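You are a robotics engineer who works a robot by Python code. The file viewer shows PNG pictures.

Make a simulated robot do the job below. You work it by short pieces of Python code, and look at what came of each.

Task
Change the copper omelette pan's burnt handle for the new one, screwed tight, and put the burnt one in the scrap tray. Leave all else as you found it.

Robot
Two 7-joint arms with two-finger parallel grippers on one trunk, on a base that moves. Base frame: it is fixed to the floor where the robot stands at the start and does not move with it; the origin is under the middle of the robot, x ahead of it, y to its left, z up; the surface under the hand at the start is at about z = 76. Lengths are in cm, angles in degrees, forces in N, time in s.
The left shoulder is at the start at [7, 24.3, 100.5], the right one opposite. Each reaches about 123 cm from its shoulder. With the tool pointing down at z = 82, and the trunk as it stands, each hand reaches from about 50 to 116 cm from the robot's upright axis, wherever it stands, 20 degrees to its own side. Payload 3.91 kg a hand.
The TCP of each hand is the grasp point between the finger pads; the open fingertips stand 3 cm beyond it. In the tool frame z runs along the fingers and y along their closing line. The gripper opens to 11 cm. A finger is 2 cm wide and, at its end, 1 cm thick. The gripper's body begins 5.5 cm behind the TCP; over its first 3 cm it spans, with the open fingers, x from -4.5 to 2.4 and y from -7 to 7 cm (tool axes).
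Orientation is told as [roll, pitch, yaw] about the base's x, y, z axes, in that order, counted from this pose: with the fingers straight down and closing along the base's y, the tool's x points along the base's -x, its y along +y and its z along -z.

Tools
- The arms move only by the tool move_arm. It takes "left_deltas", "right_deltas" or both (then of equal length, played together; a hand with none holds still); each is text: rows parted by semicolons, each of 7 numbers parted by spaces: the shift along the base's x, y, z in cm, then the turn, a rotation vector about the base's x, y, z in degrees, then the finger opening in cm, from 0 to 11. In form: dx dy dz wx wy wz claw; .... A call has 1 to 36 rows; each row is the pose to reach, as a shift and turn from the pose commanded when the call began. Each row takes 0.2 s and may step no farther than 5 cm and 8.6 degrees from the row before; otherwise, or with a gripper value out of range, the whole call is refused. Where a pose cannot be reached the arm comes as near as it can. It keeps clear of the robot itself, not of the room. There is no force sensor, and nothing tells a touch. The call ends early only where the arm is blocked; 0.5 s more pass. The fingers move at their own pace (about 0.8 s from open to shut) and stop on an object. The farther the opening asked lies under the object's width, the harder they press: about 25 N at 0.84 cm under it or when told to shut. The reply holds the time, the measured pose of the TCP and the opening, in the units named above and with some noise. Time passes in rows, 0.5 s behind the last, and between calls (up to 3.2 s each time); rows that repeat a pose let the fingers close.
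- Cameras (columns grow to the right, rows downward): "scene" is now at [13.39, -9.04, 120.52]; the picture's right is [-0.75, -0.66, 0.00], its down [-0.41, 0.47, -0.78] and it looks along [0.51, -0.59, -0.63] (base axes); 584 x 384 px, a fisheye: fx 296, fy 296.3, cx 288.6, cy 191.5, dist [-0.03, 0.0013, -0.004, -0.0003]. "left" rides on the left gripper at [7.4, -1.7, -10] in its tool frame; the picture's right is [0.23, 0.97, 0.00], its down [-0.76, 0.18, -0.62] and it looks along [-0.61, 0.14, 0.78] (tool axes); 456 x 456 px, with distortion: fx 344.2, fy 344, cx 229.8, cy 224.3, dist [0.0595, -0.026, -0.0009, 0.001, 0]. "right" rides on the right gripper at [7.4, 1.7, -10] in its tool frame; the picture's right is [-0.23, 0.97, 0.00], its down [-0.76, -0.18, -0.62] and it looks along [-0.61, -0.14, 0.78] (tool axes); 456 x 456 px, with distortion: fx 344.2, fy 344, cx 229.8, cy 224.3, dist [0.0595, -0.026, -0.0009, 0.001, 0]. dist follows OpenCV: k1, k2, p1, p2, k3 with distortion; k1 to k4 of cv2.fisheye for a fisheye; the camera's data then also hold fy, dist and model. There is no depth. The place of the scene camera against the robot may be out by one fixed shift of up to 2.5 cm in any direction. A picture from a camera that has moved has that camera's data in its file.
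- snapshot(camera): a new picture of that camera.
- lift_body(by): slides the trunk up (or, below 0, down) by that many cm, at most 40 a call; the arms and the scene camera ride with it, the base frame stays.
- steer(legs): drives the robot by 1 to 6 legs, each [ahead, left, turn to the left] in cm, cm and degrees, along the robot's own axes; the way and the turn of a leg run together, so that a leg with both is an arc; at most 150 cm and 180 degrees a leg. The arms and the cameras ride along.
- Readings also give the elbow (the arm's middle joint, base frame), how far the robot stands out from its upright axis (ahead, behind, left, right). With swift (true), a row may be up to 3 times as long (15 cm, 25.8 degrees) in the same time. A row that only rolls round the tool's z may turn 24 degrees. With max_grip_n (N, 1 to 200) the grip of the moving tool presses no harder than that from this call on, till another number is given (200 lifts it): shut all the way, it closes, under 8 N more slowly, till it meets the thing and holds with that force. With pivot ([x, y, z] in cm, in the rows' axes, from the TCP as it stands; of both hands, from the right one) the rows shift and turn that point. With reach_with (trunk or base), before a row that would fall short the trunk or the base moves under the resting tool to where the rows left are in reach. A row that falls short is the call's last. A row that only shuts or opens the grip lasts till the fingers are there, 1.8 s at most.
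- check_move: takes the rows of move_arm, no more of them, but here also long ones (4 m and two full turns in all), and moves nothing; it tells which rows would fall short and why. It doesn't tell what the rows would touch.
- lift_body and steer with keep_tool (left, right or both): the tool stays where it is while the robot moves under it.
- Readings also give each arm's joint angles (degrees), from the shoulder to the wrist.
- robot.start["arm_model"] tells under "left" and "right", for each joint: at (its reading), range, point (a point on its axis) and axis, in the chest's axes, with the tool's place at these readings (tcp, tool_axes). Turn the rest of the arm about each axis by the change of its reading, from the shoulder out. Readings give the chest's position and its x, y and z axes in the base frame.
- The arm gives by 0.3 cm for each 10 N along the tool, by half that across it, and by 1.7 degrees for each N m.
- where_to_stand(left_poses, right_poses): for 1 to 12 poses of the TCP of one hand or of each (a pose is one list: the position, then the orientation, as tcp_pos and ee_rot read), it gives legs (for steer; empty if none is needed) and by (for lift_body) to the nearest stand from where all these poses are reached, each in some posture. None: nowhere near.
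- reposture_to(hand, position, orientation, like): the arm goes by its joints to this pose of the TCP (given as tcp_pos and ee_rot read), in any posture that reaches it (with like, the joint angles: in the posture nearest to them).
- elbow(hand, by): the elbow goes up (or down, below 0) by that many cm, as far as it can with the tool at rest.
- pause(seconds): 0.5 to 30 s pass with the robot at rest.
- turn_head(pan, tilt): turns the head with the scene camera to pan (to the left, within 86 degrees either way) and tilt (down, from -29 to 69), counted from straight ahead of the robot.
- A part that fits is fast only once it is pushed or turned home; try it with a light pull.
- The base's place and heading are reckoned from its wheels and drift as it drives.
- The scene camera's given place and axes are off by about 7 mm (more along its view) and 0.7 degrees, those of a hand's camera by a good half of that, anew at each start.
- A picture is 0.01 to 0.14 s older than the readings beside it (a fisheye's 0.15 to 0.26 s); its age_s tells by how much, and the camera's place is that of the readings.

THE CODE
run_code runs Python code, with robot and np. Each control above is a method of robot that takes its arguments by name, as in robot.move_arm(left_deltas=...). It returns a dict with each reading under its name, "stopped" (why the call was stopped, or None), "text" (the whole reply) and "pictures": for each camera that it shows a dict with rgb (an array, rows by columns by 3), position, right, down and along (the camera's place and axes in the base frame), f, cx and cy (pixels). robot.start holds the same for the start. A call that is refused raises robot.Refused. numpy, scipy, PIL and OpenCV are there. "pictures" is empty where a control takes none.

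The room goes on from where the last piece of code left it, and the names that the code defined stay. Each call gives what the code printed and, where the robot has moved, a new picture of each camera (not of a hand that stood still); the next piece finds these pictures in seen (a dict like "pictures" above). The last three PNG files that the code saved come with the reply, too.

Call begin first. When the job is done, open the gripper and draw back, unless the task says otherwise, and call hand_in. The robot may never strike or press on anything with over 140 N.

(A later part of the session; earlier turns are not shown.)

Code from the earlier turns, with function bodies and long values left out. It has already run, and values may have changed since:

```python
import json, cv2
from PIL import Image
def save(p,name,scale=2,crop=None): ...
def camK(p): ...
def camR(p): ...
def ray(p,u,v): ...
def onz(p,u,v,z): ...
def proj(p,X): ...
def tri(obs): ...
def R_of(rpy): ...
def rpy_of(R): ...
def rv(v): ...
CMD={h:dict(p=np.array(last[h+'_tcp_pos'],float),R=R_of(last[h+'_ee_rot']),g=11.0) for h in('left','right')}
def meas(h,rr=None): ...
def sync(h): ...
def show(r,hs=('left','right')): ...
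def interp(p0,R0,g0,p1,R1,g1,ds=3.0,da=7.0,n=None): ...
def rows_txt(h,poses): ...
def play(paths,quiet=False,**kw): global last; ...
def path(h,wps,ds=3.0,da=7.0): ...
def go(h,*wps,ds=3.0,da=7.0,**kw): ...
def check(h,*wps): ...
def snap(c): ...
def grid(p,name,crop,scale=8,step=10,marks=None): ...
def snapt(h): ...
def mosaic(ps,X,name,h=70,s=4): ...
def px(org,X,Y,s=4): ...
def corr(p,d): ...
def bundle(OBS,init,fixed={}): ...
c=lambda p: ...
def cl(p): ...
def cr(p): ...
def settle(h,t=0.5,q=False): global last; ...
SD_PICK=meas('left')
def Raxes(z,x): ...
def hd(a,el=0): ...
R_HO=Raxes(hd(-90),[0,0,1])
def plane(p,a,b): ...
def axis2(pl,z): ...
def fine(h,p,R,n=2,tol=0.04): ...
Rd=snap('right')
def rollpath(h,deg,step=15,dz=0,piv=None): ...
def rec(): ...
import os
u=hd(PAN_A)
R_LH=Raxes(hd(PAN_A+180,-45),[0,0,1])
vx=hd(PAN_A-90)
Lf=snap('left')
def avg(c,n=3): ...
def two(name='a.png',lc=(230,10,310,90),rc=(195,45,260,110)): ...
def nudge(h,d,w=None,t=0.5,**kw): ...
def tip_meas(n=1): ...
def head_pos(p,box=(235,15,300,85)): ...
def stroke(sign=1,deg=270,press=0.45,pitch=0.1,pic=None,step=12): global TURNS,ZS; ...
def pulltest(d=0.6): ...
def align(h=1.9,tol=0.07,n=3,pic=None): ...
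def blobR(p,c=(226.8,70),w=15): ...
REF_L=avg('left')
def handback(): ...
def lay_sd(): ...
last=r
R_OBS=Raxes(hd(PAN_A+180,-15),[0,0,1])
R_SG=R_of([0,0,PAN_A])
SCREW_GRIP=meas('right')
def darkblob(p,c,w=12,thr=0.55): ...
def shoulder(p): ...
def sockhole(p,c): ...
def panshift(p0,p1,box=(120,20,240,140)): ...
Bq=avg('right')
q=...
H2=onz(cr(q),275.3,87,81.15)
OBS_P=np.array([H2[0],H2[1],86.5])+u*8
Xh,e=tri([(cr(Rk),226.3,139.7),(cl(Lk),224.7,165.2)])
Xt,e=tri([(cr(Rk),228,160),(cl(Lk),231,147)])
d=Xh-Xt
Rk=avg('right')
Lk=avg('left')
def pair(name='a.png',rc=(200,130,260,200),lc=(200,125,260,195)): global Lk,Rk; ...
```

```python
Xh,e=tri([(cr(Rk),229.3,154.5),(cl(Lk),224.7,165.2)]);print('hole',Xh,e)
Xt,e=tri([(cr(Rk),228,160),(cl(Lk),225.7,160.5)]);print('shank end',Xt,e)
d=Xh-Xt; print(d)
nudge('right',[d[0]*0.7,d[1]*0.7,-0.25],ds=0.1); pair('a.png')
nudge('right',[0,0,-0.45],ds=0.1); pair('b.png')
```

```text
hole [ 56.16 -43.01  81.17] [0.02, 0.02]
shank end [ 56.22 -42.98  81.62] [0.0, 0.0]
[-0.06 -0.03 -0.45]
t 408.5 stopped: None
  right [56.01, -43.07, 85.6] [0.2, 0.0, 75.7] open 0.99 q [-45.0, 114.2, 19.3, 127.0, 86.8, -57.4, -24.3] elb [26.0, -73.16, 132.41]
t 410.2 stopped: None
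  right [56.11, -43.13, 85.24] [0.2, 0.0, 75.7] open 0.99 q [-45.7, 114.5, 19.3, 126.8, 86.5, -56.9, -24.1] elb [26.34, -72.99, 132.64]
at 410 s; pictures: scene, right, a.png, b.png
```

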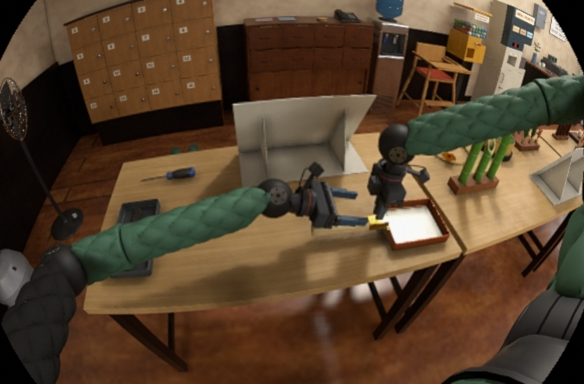

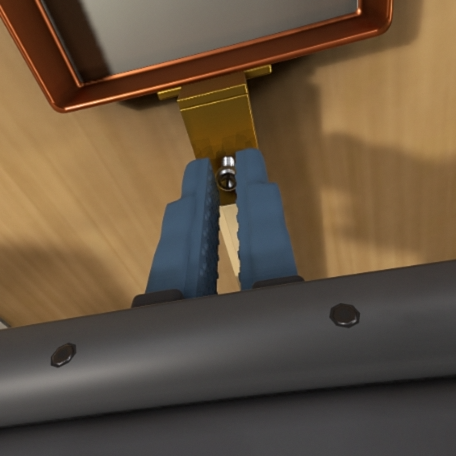

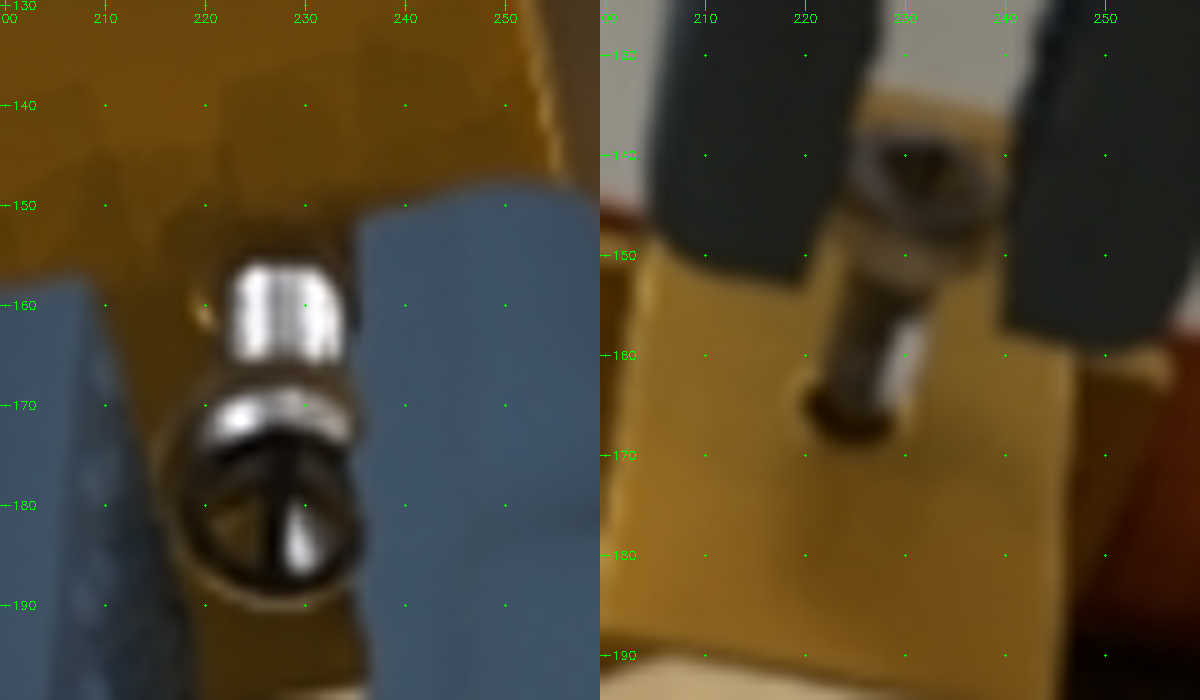

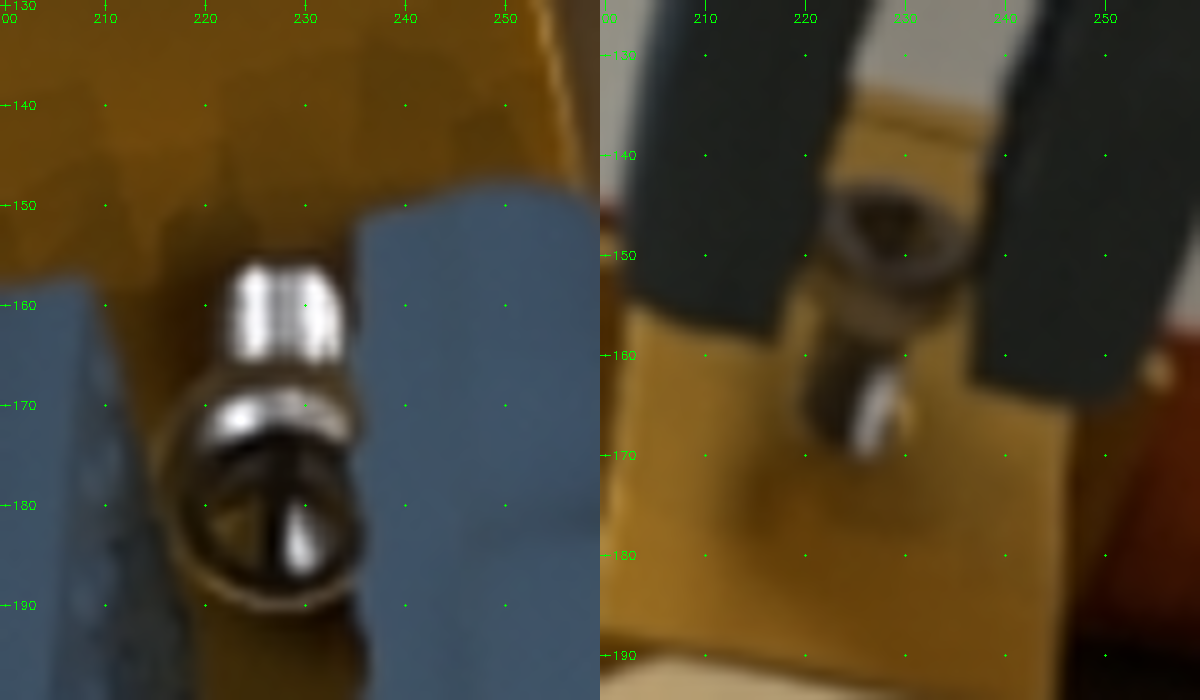

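```python
nudge('right',[0,0,-0.4],ds=0.1); pair('a.png')
nudge('right',[0,0,-0.38],ds=0.1); pair('b.png'); print(CMD['right']['p'],SCREW_GRIP[0])
```

```text
t 412.0 stopped: None
  right [56.04, -43.11, 84.86] [0.2, 0.0, 75.7] open 0.99 q [-46.1, 114.7, 19.3, 126.7, 86.1, -56.5, -23.9] elb [26.62, -73.06, 132.36]
t 413.4 stopped: None
  right [56.04, -43.06, 84.54] [0.1, 0.0, 75.7] open 0.99 q [-46.6, 114.8, 19.3, 126.6, 85.8, -56.1, -23.7] elb [26.57, -72.6, 131.98]
[ 56.14 -43.2   84.58] [ 56.59 -41.27  84.41]
at 413 s; pictures: scene, right, a.png, b.png
```

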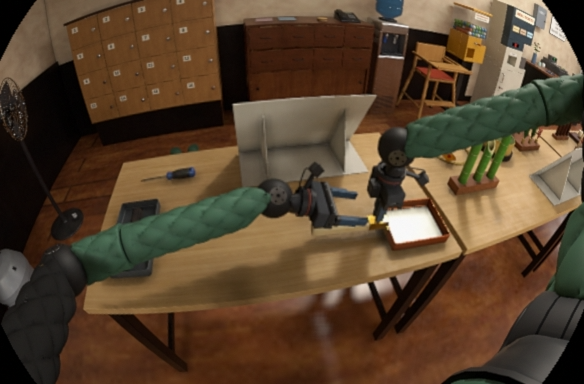

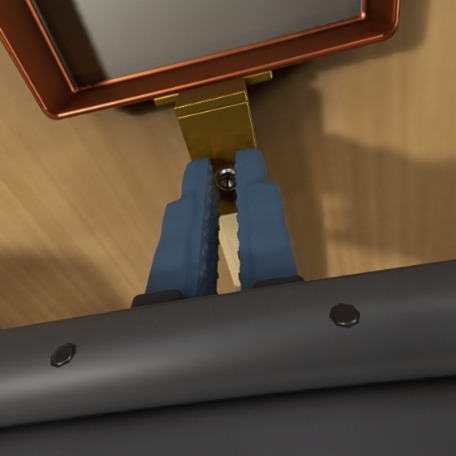

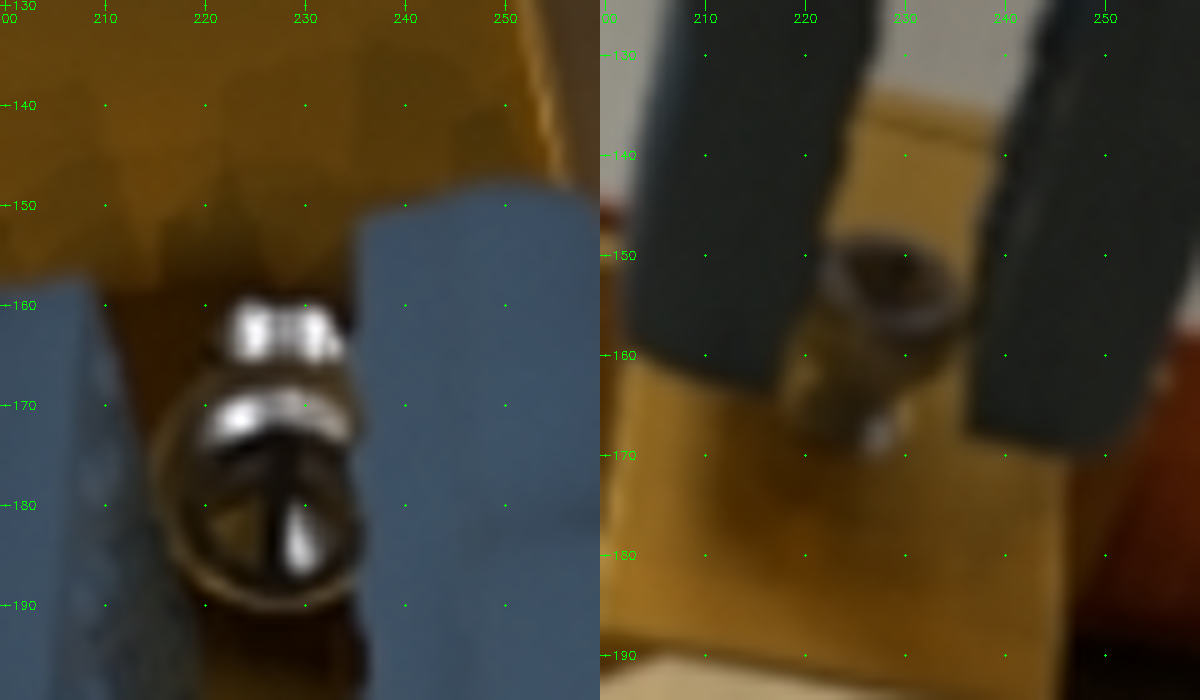

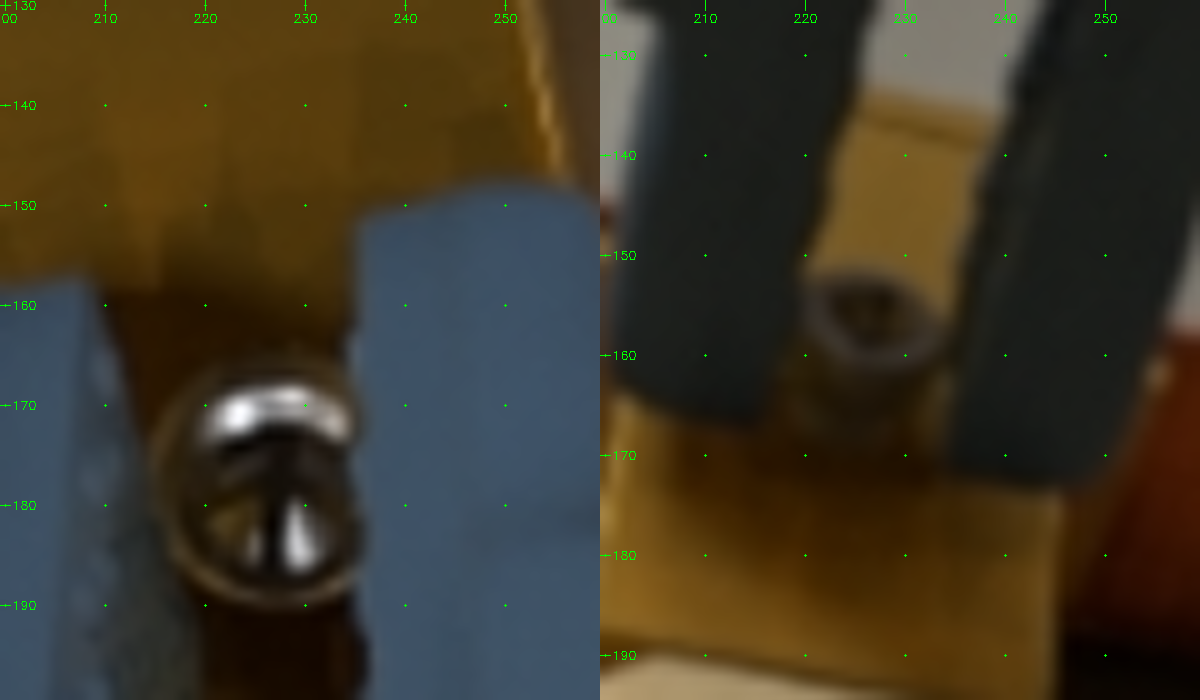

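```python
sync('left'); go('left',(CMD['left']['p']+u*4,),quiet=True)
nudge('right',[0,0,-0.2],ds=0.1)
A0=avg('left')
play({'right':rollpath('right',-180,step=8,dz=-0.05)},quiet=True); settle('right')
A1=avg('left')
go('right',(None,None,2.5),quiet=True,max_grip_n=200); settle('right',0.5,True)
nudge('right',[0,0,4],ds=0.8)
A2=avg('left')
Image.fromarray(np.hstack([cv2.resize(q['rgb'][75:175,195:275],None,fx=5,fy=5,interpolation=cv2.INTER_CUBIC) for q in (A0,A1,A2)])).save('a.png')
save(avg('right'),'b.png',6,(170,80,290,200))
```

```text
t 415.2 stopped: None
  right [56.03, -43.04, 84.53] [0.3, 0.0, 75.7] open 0.99 q [-46.8, 115.0, 19.4, 126.4, 86.0, -56.1, -23.8] elb [26.9, -72.51, 132.29]
t 420.7 stopped: None
  right [56.19, -42.98, 84.42] [0.0, 0.1, -104.1] open 0.99 q [-50.1, 111.5, 24.7, 126.5, 84.4, -59.7, 155.7] elb [25.43, -73.72, 129.38]
t 424.5 stopped: None
  right [56.07, -43.06, 88.11] [-0.2, -0.2, -104.0] open 2.49 q [-45.2, 110.2, 24.6, 127.7, 87.5, -63.8, 154.2] elb [23.68, -74.27, 130.08]
at 424 s; pictures: scene, right, left, a.png, b.png
```

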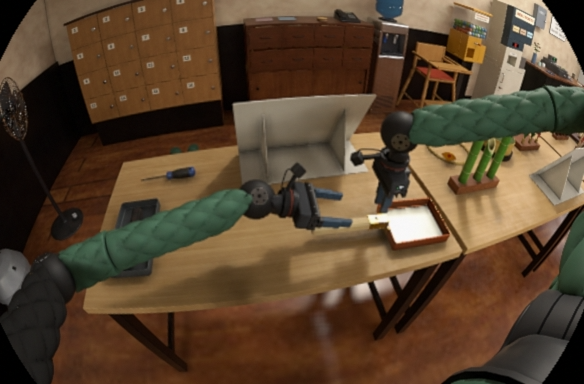

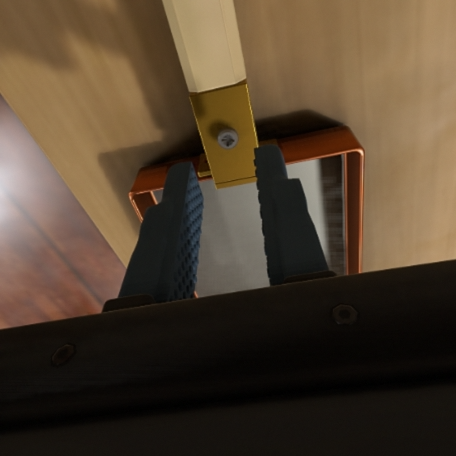

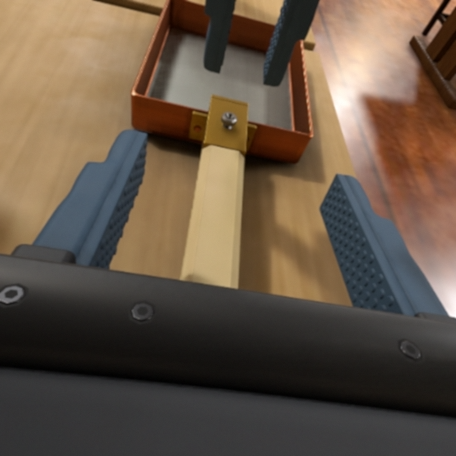

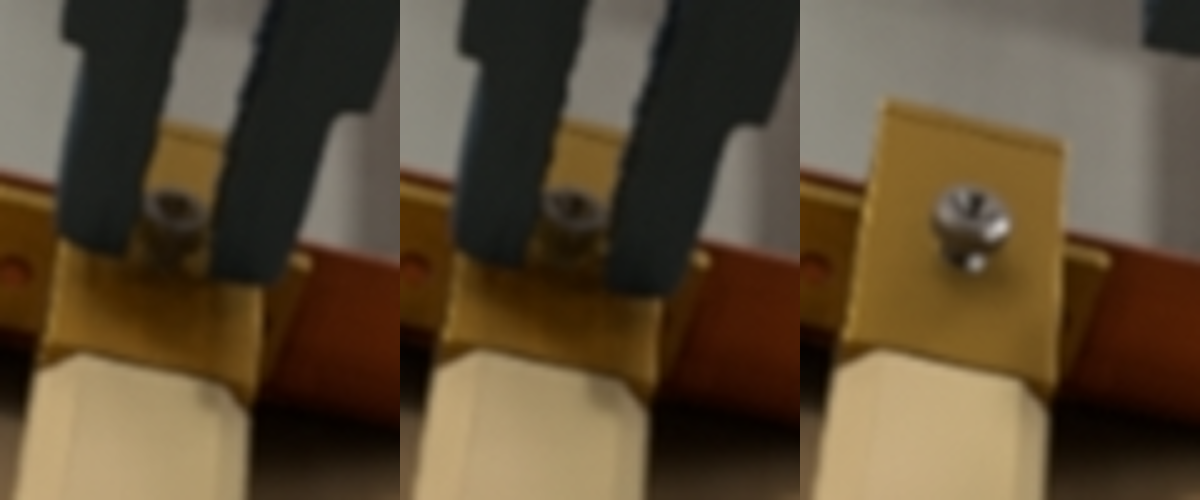

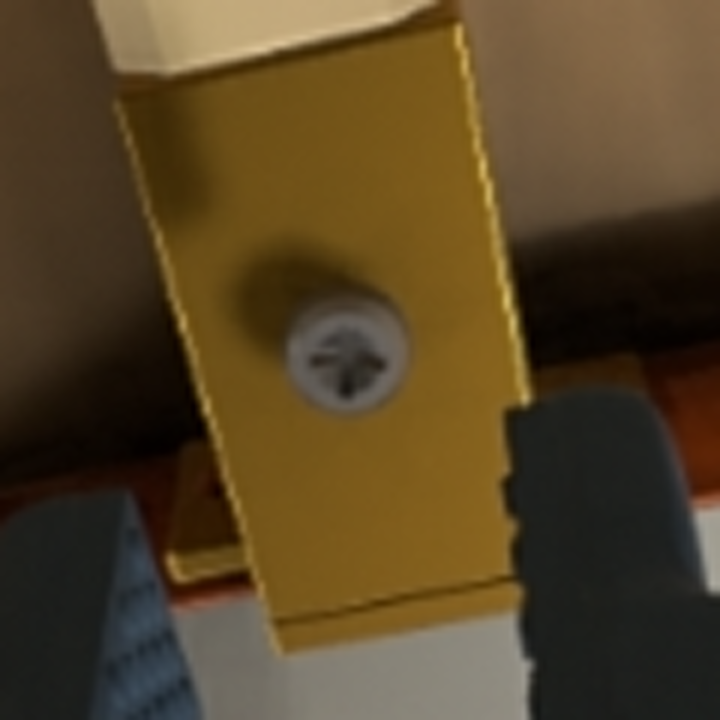

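```python
Rs=avg('right'); print(onz(cr(Rs),227.5,139.8,81.9)); SC2=onz(cr(Rs),227.5,139.8,81.9)
sync('right');sync('left')
go('right',([56,-42,105],),quiet=True)
play({'right':rollpath('right',150,step=15)},quiet=True)
go('left',(CMD['left']['p']+u*5+[0,0,8],None,6),([75,0,98],Raxes(hd(-100,-50),[0,0,1])),([90,7,96],SD_PICK[1]),(SD_PICK[0]+[0,0,7],),quiet=True)
fine('left',SD_PICK[0]+[0,0,7],SD_PICK[1],n=1)
Lp=avg('left')
m=[np.array([97.35,-1.5,77.5])+hd(78.6)*s+[0,0,-0.06*s] for s in (4,8.3,10.5,20.8)]
grid(Lp,'a.png',(120,0,340,300),3,20,marks=proj(cl(Lp),m))
```

```text
[ 56.06 -43.23  81.9 ]
t 436.0 stopped: None
  left [98.83, 6.67, 86.54] [0.3, -0.6, 78.4] open 5.95 q [89.8, 17.5, -104.9, 61.0, 96.5, -77.0, 121.3] elb [59.67, 37.21, 117.43]
at 436 s; pictures: scene, right, left, a.png
```

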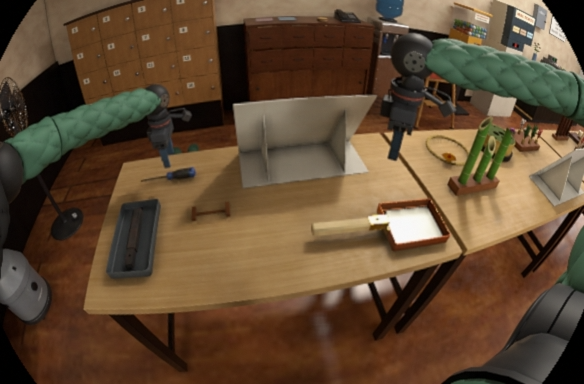

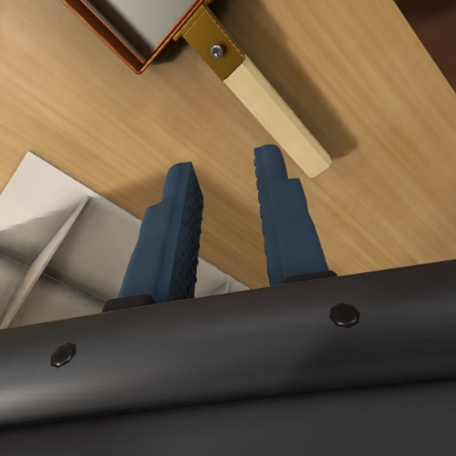

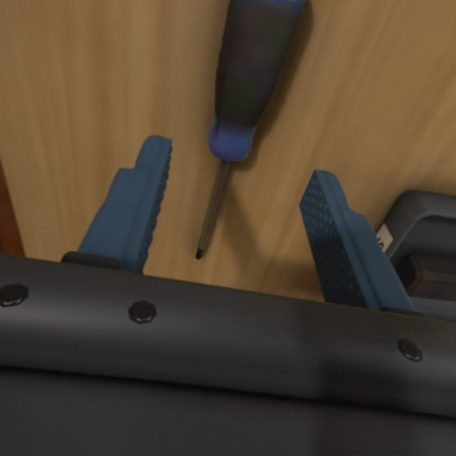

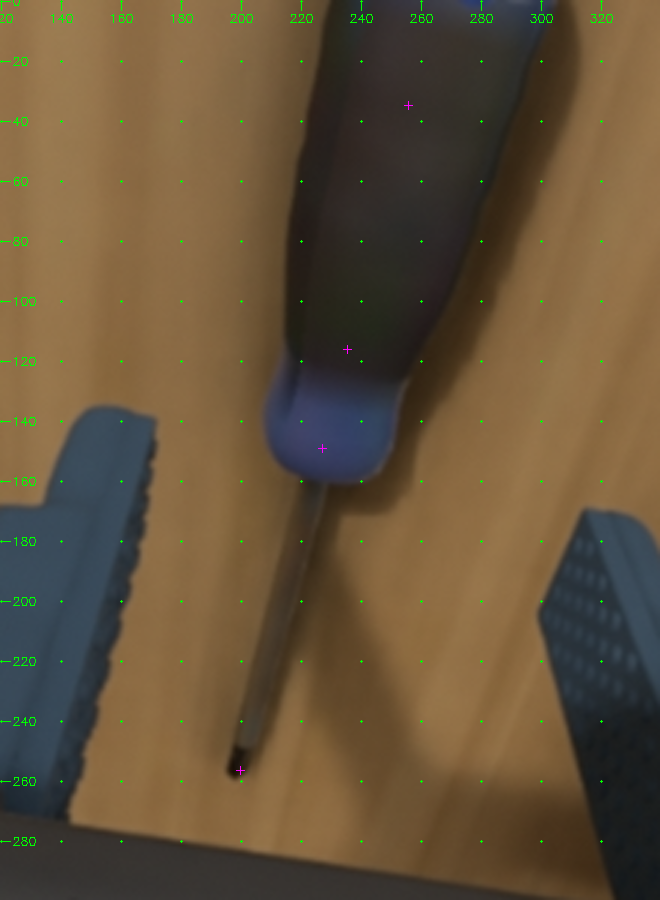

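```python
go('left',(SD_PICK[0],),ds=1.0,quiet=True); fine('left',SD_PICK[0],SD_PICK[1],n=1)
go('left',(None,None,0),quiet=True); settle('left'); SD_PICK2=meas('left')
go('left',(CMD['left']['p']+[0,0,8],),ds=1.5,quiet=True)
go('left',([90,7,98],),([75,0,100],Raxes(hd(-95,-45),[0,0,1])),([66,-16,98],R_HO),ds=2.5,da=6,quiet=True)
sync('right')
go('right',([60,-32,110],[0,0,60],7),([64,-26,112],[0,0,90]),quiet=True); settle(['left','right'])
Ra2=avg('right')
go('right',([57,-24,112],[0,-10,30]),([57,-20,106],[0,-25,0]),quiet=True); settle(['left','right'])
Rb2=avg('right'); grid(Rb2,'a.png',(200,20,340,300),4); grid(Ra2,'b.png',(170,100,290,290),5)
```

```text
t 439.6 stopped: None
  left [98.94, 6.61, 79.46] [0.2, -0.2, 77.9] open 5.95 q [86.0, 16.0, -106.6, 57.9, 95.8, -72.8, 119.6] elb [59.68, 35.88, 113.78]
t 441.2 stopped: None
  left [99.08, 6.64, 79.44] [0.4, -0.4, 78.1] open 2.88 q [85.9, 15.9, -106.6, 57.7, 95.9, -73.0, 119.6] elb [60.02, 35.53, 113.51]
t 452.0 stopped: None
  left [66.07, -16.12, 98.08] [-129.9, 89.7, -39.9] open 2.88 q [54.1, 30.9, -69.5, 111.1, 123.0, -20.6, 119.5] elb [46.67, 48.98, 91.24]
  right [64.25, -25.88, 111.74] [0.2, 0.1, 90.1] open 6.95 q [-44.8, 128.3, 50.7, 121.2, 111.9, -76.1, -32.9] elb [33.82, -64.74, 142.22]
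t 455.7 stopped: None
  left [66.07, -16.13, 98.08] [-129.6, 89.7, -39.6] open 2.86 q [54.0, 30.8, -69.5, 111.0, 123.0, -20.7, 119.4] elb [46.87, 49.02, 91.23]
  right [57.08, -19.93, 106.09] [0.1, -24.7, 0.0] open 6.95 q [-39.6, 133.1, 41.6, 141.3, 77.4, -58.6, 90.5] elb [33.72, -61.94, 146.7]
at 456 s; pictures: scene, right, left, a.png, b.png
```

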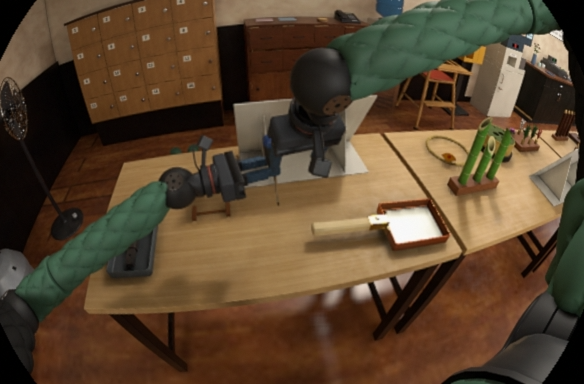

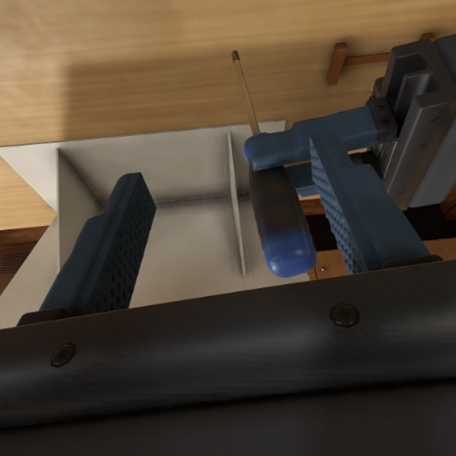

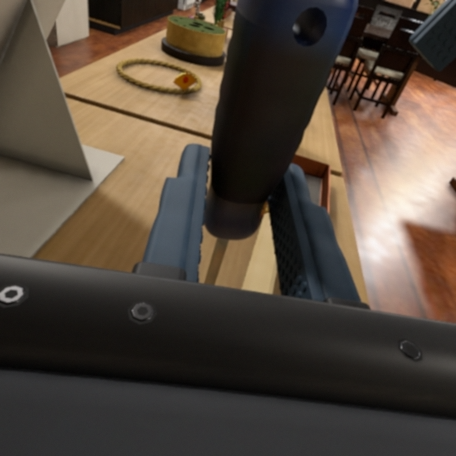

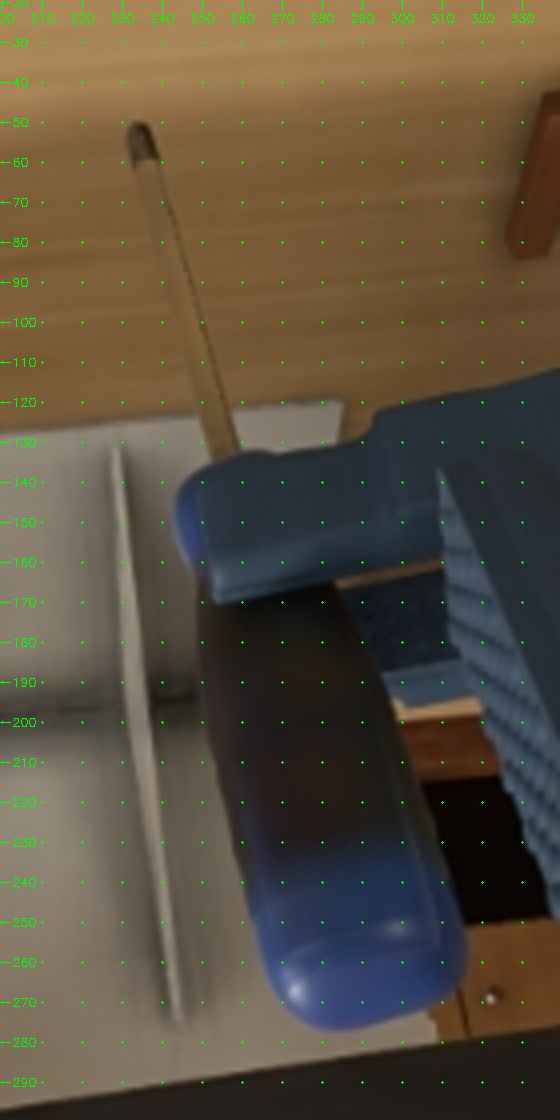

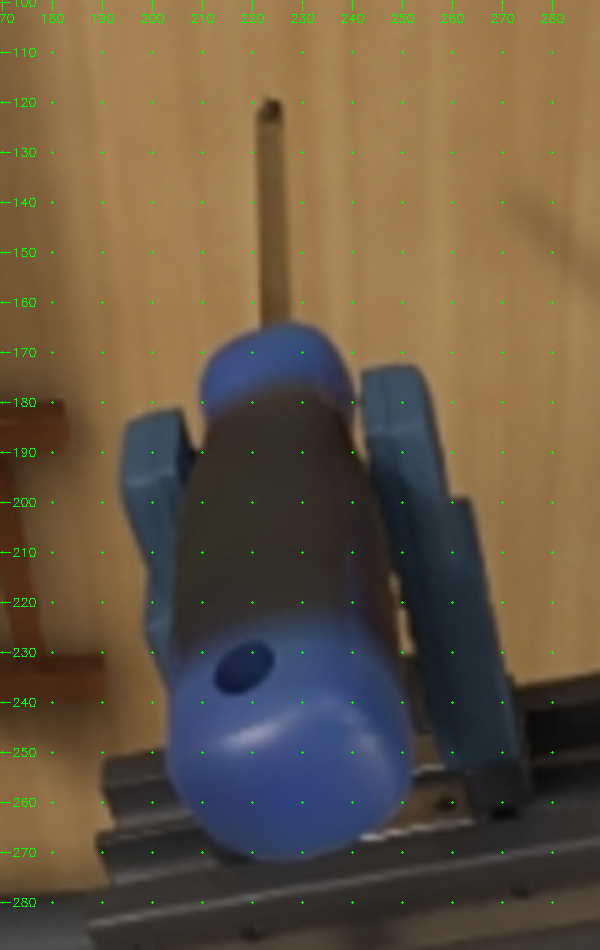

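```python
pl=[plane(cr(Rb2),(234.3,52),(290,252.5)),plane(cr(Ra2),(223.5,121),(227.3,250))]
pl2=[plane(cr(Rb2),(234.3,52),(255.3,131)),plane(cr(Ra2),(223.5,121),(224.5,163))]
for z in (85.5,102.5): print(axis2(pl,z),axis2(pl2,z))
print(tri([(cr(Rb2),233.8,50),(cr(Ra2),223.5,119.5)]))
a0=(axis2(pl,85.5)*2+axis2(pl2,85.5))/3; a1=(axis2(pl,102.55)*2+axis2(pl2,102.55))/3
ax=(a0-a1)/np.linalg.norm(a0-a1); HO_R=Raxes(ax,[0,-1,0]); HO_P=a1; print(ax,HO_P)
sync('right')
go('right',([57,-22,113],[0,-10,30]),(HO_P-ax*10,HO_R,6),quiet=True)
fine('right',HO_P-ax*10,HO_R,n=1)
go('right',(HO_P,),ds=1.5,quiet=True); fine('right',HO_P,HO_R,n=1)
Rz=avg('right')
Image.fromarray(np.hstack([cv2.resize(q['rgb'][60:300,140:320],None,fx=3,fy=3,interpolation=cv2.INTER_CUBIC) for q in (Rd,Rz)])).save('a.png')
save(snap('left'),'b.png',1.5)
```

```text
[ 66.1  -19.27  85.5 ] [ 66.1  -19.27  85.5 ]
[ 66.06 -17.93 102.5 ] [ 66.09 -18.03 102.5 ]
(array([ 66.09, -19.29,  85.1 ]), [0.01, 0.01])
[ 0.   -0.08 -1.  ] [ 66.07 -17.96 102.55]
t 460.4 stopped: None
  right [65.85, -17.1, 112.56] [-0.2, 4.6, 89.8] open 5.99 q [-47.0, 139.9, 53.7, 118.2, 113.6, -75.5, -25.6] elb [40.11, -56.64, 146.35]
t 463.8 stopped: None
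  right [65.95, -17.84, 102.52] [-0.2, 4.6, 89.8] open 5.99 q [-53.5, 140.1, 50.0, 120.2, 105.5, -69.0, -22.2] elb [43.37, -56.87, 142.2]
at 464 s; pictures: scene, right, a.png, b.png
```

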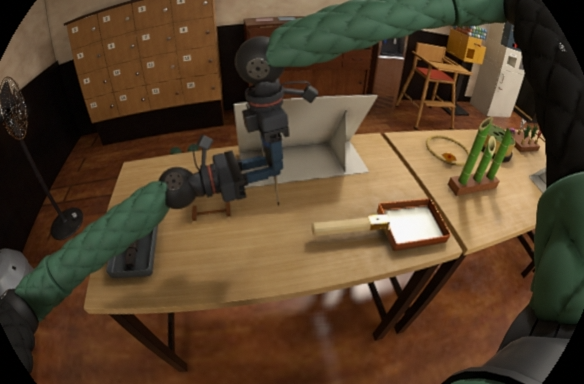

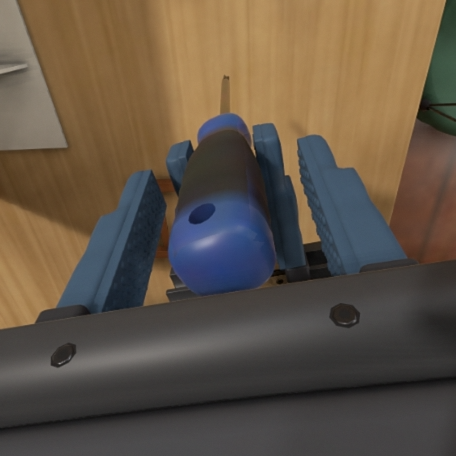

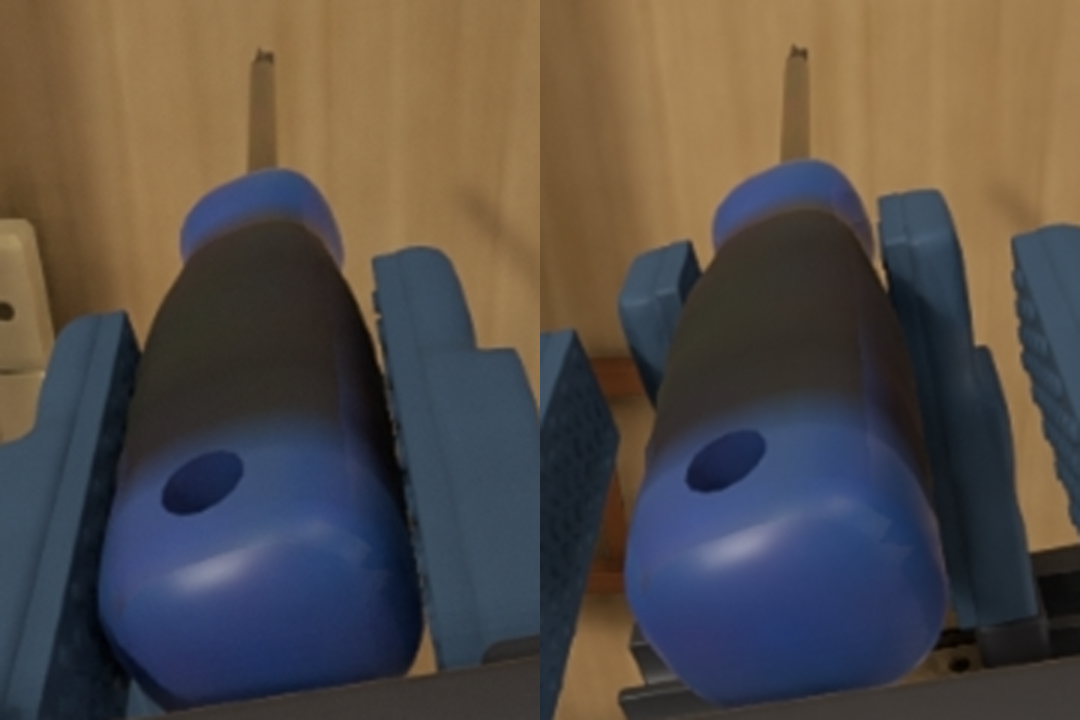

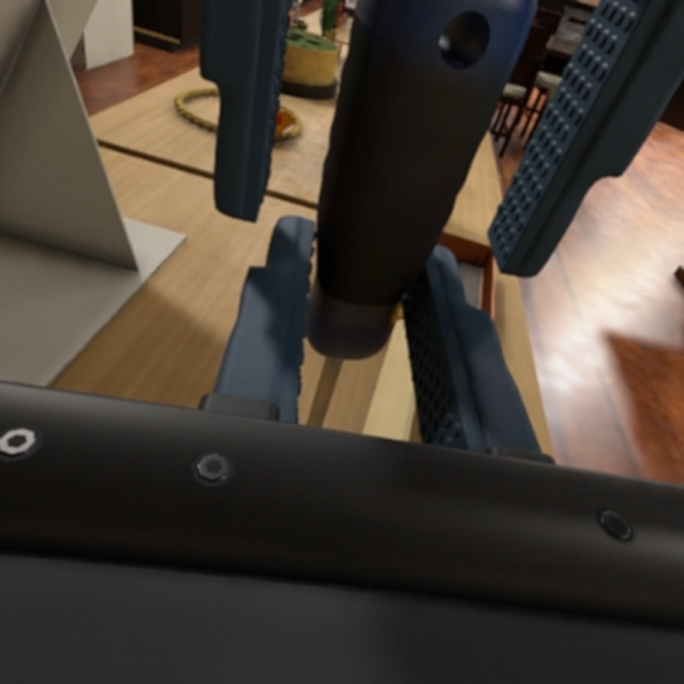

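```python
nudge('right',[0.13,-0.15,0])
go('right',(None,None,0),quiet=True,max_grip_n=200); settle(['left','right'])
HO_REC=dict(left=meas('left'),right=meas('right'))
if 3.0<last['right_opening']<3.6:
    sync('left')
    go('left',(None,None,7),quiet=True)
    go('left',(CMD['left']['p']+[0,8,0],),ds=1.5,quiet=True); settle(['left','right'])
Rz=avg('right')
Image.fromarray(np.hstack([cv2.resize(q['rgb'][60:300,140:320],None,fx=3,fy=3,interpolation=cv2.INTER_CUBIC) for q in (Rd,Rz)])).save('a.png')
Image.fromarray(np.hstack([cv2.resize(q['rgb'][65:125,205:250],None,fx=10,fy=10,interpolation=cv2.INTER_CUBIC) for q in (Rd,Rz)])).save('b.png')
```

```text
t 465.0 stopped: None
  right [66.15, -18.0, 102.47] [-0.2, 4.6, 89.8] open 5.99 q [-53.5, 140.0, 49.9, 120.0, 105.5, -69.0, -22.5] elb [43.35, -56.75, 142.14]
t 466.9 stopped: None
  left [66.07, -16.14, 98.1] [-134.8, 89.7, -44.7] open 2.86 q [54.3, 30.9, -69.7, 111.2, 122.9, -20.5, 119.7] elb [47.01, 49.28, 91.31]
  right [66.17, -18.01, 102.47] [-0.1, 4.1, 89.9] open 3.3 q [-53.5, 139.8, 50.0, 120.0, 105.6, -68.7, -22.7] elb [42.94, -56.98, 142.19]
t 469.9 stopped: None
  left [65.95, -7.96, 97.95] [-149.8, 89.7, -59.7] open 6.97 q [49.4, 37.8, -63.6, 114.2, 127.8, -26.2, 114.9] elb [41.99, 54.61, 90.53]
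  right [66.13, -18.05, 102.51] [-0.2, 4.1, 89.9] open 3.3 q [-53.6, 139.8, 50.0, 120.0, 105.5, -68.6, -22.7] elb [43.35, -57.17, 141.92]
at 470 s; pictures: scene, right, left, a.png, b.png
```

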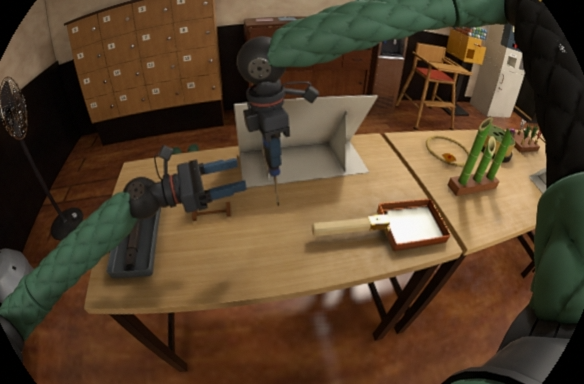

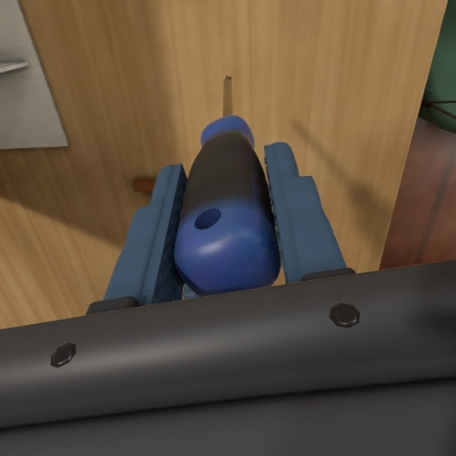

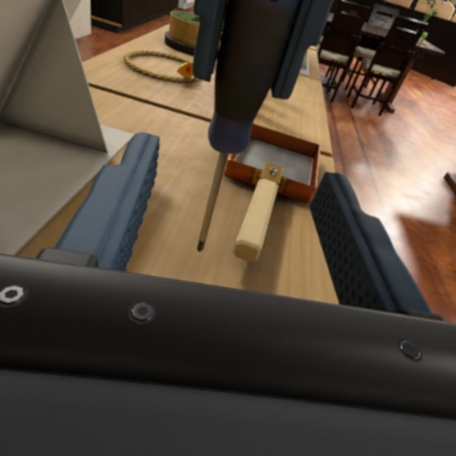

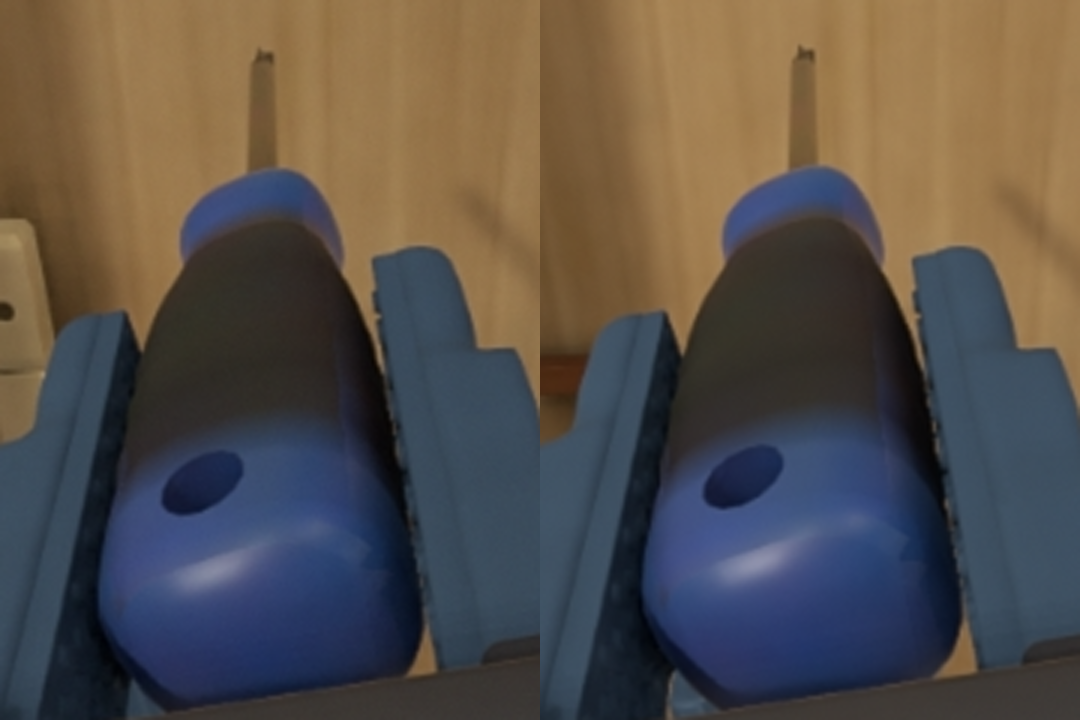

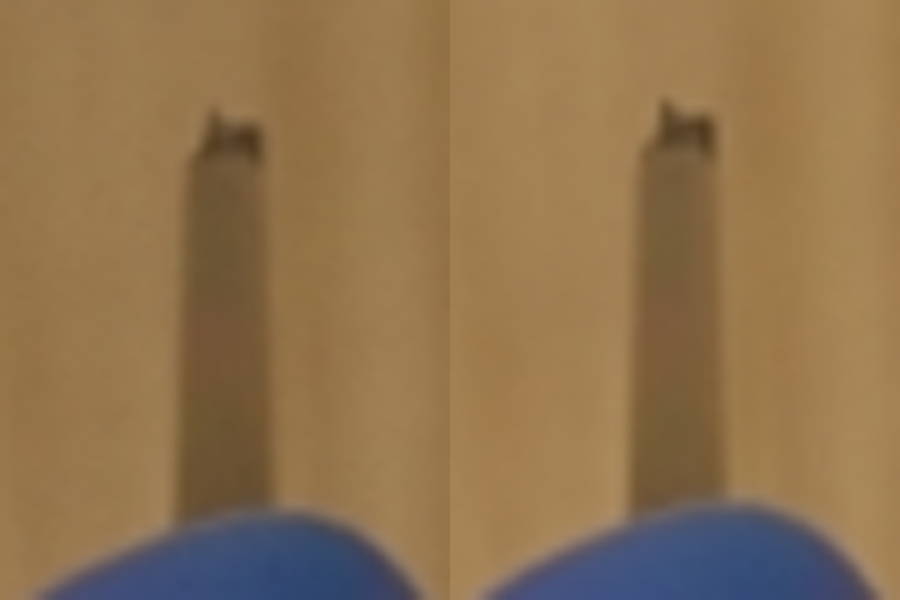

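```python
sc=np.array([56.1,-43.15,81.9])
sync('right');sync('left')
go('right',([62,-28,107],[0,0,90]),([sc[0],sc[1],107],[0,0,146]),quiet=True)
LH_P=np.array([sc[0],sc[1],81.1])+u*6.0+vx*0.08
go('left',([63,-18,94],Raxes(hd(-97,-20),[0,0,1]),6),(LH_P+u*4+[0,0,7],R_LH),quiet=True)
fine('left',LH_P+u*2+[0,0,4],R_LH,n=1)
Ld2=avg('left')
m=[np.array([sc[0],sc[1],81.1])+u*s for s in (0,2.3,4,6,8,10)]
grid(Ld2,'a.png',(100,0,380,300),3,20,marks=proj(cl(Ld2),m))
```

```text
t 477.2 stopped: None
  left [58.31, -35.42, 84.76] [-0.4, 45.1, 75.5] open 6.0 q [84.9, 5.9, -105.9, 98.7, 94.9, -30.4, 161.6] elb [61.04, 26.14, 112.66]
at 477 s; pictures: scene, right, left, a.png
```

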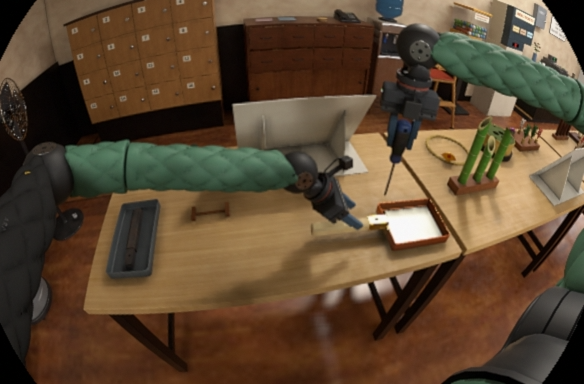

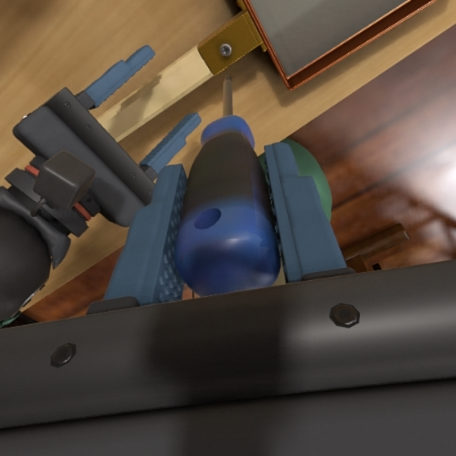

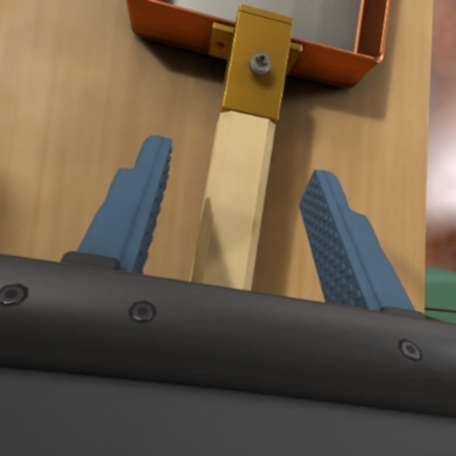

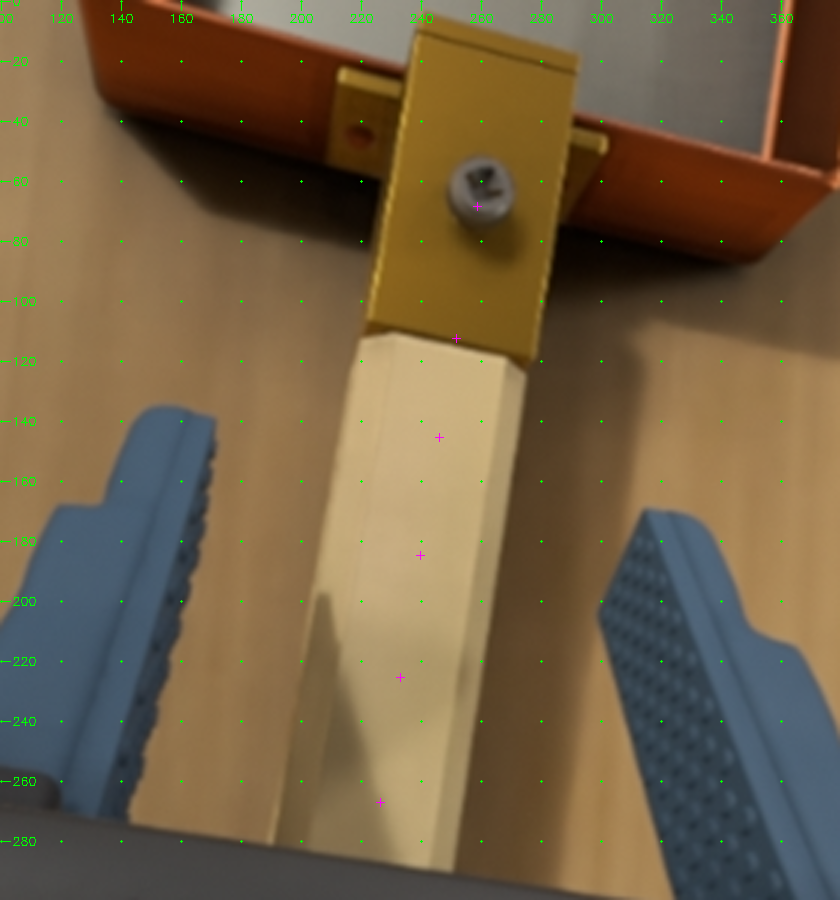

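```python
go('left',(LH_P,),ds=1.0,quiet=True); fine('left',LH_P,R_LH,n=1)
go('left',(None,None,0),quiet=True); settle('left')
nudge('left',-u*0.2,ds=0.1)
A0=avg('left'); print(head_pos(A0), 'old tight', head_pos(Lf), 'old loose',head_pos(REF_L))
Image.fromarray(np.hstack([cv2.resize(q['rgb'][0:150,210:320],None,fx=4,fy=4,interpolation=cv2.INTER_CUBIC) for q in (Lf,REF_L,A0)])).save('c.png')
ZS=98.8
sync('right'); go('right',([sc[0],sc[1],ZS+2.8],[0,0,146]),ds=1.2,quiet=True)
align(tol=0.09)
nudge('right',[0,0,ZS+0.75-last['right_tcp_pos'][2]],ds=0.6)
two('a.png')
```

```text
t 480.5 stopped: None
  left [57.7, -37.42, 81.1] [0.5, 45.0, 76.1] open 6.0 q [82.0, 3.4, -107.2, 95.4, 93.9, -29.4, 160.9] elb [60.45, 23.81, 110.19]
t 481.5 stopped: None
  left [57.64, -37.41, 80.9] [0.1, 45.0, 75.6] open 2.86 q [82.0, 3.4, -107.3, 95.4, 93.5, -29.2, 161.0] elb [60.45, 23.81, 110.19]
t 482.6 stopped: None
  left [57.65, -37.4, 80.98] [0.2, 44.6, 75.8] open 2.86 q [82.3, 3.2, -107.4, 95.5, 93.2, -29.4, 161.6] elb [60.34, 23.66, 110.4]
[271.02  56.11  13.35] old tight [268.22  59.72  12.56] old loose [270.25  54.63  13.26]
  align h 2.78 [228.25  66.25] score 0.35 err [-0.06 -0.09  0.  ]
  align h 2.70 [227.58  67.25] score 0.37 err [-0.06 -0.02  0.  ]
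t 487.7 stopped: None
  right [56.16, -43.21, 99.5] [0.1, -0.2, 146.3] open 3.3 q [-46.3, 102.5, 42.8, 129.0, 93.6, -81.3, -98.9] elb [18.93, -76.49, 126.45]
at 488 s; pictures: scene, right, left, c.png, a.png
```

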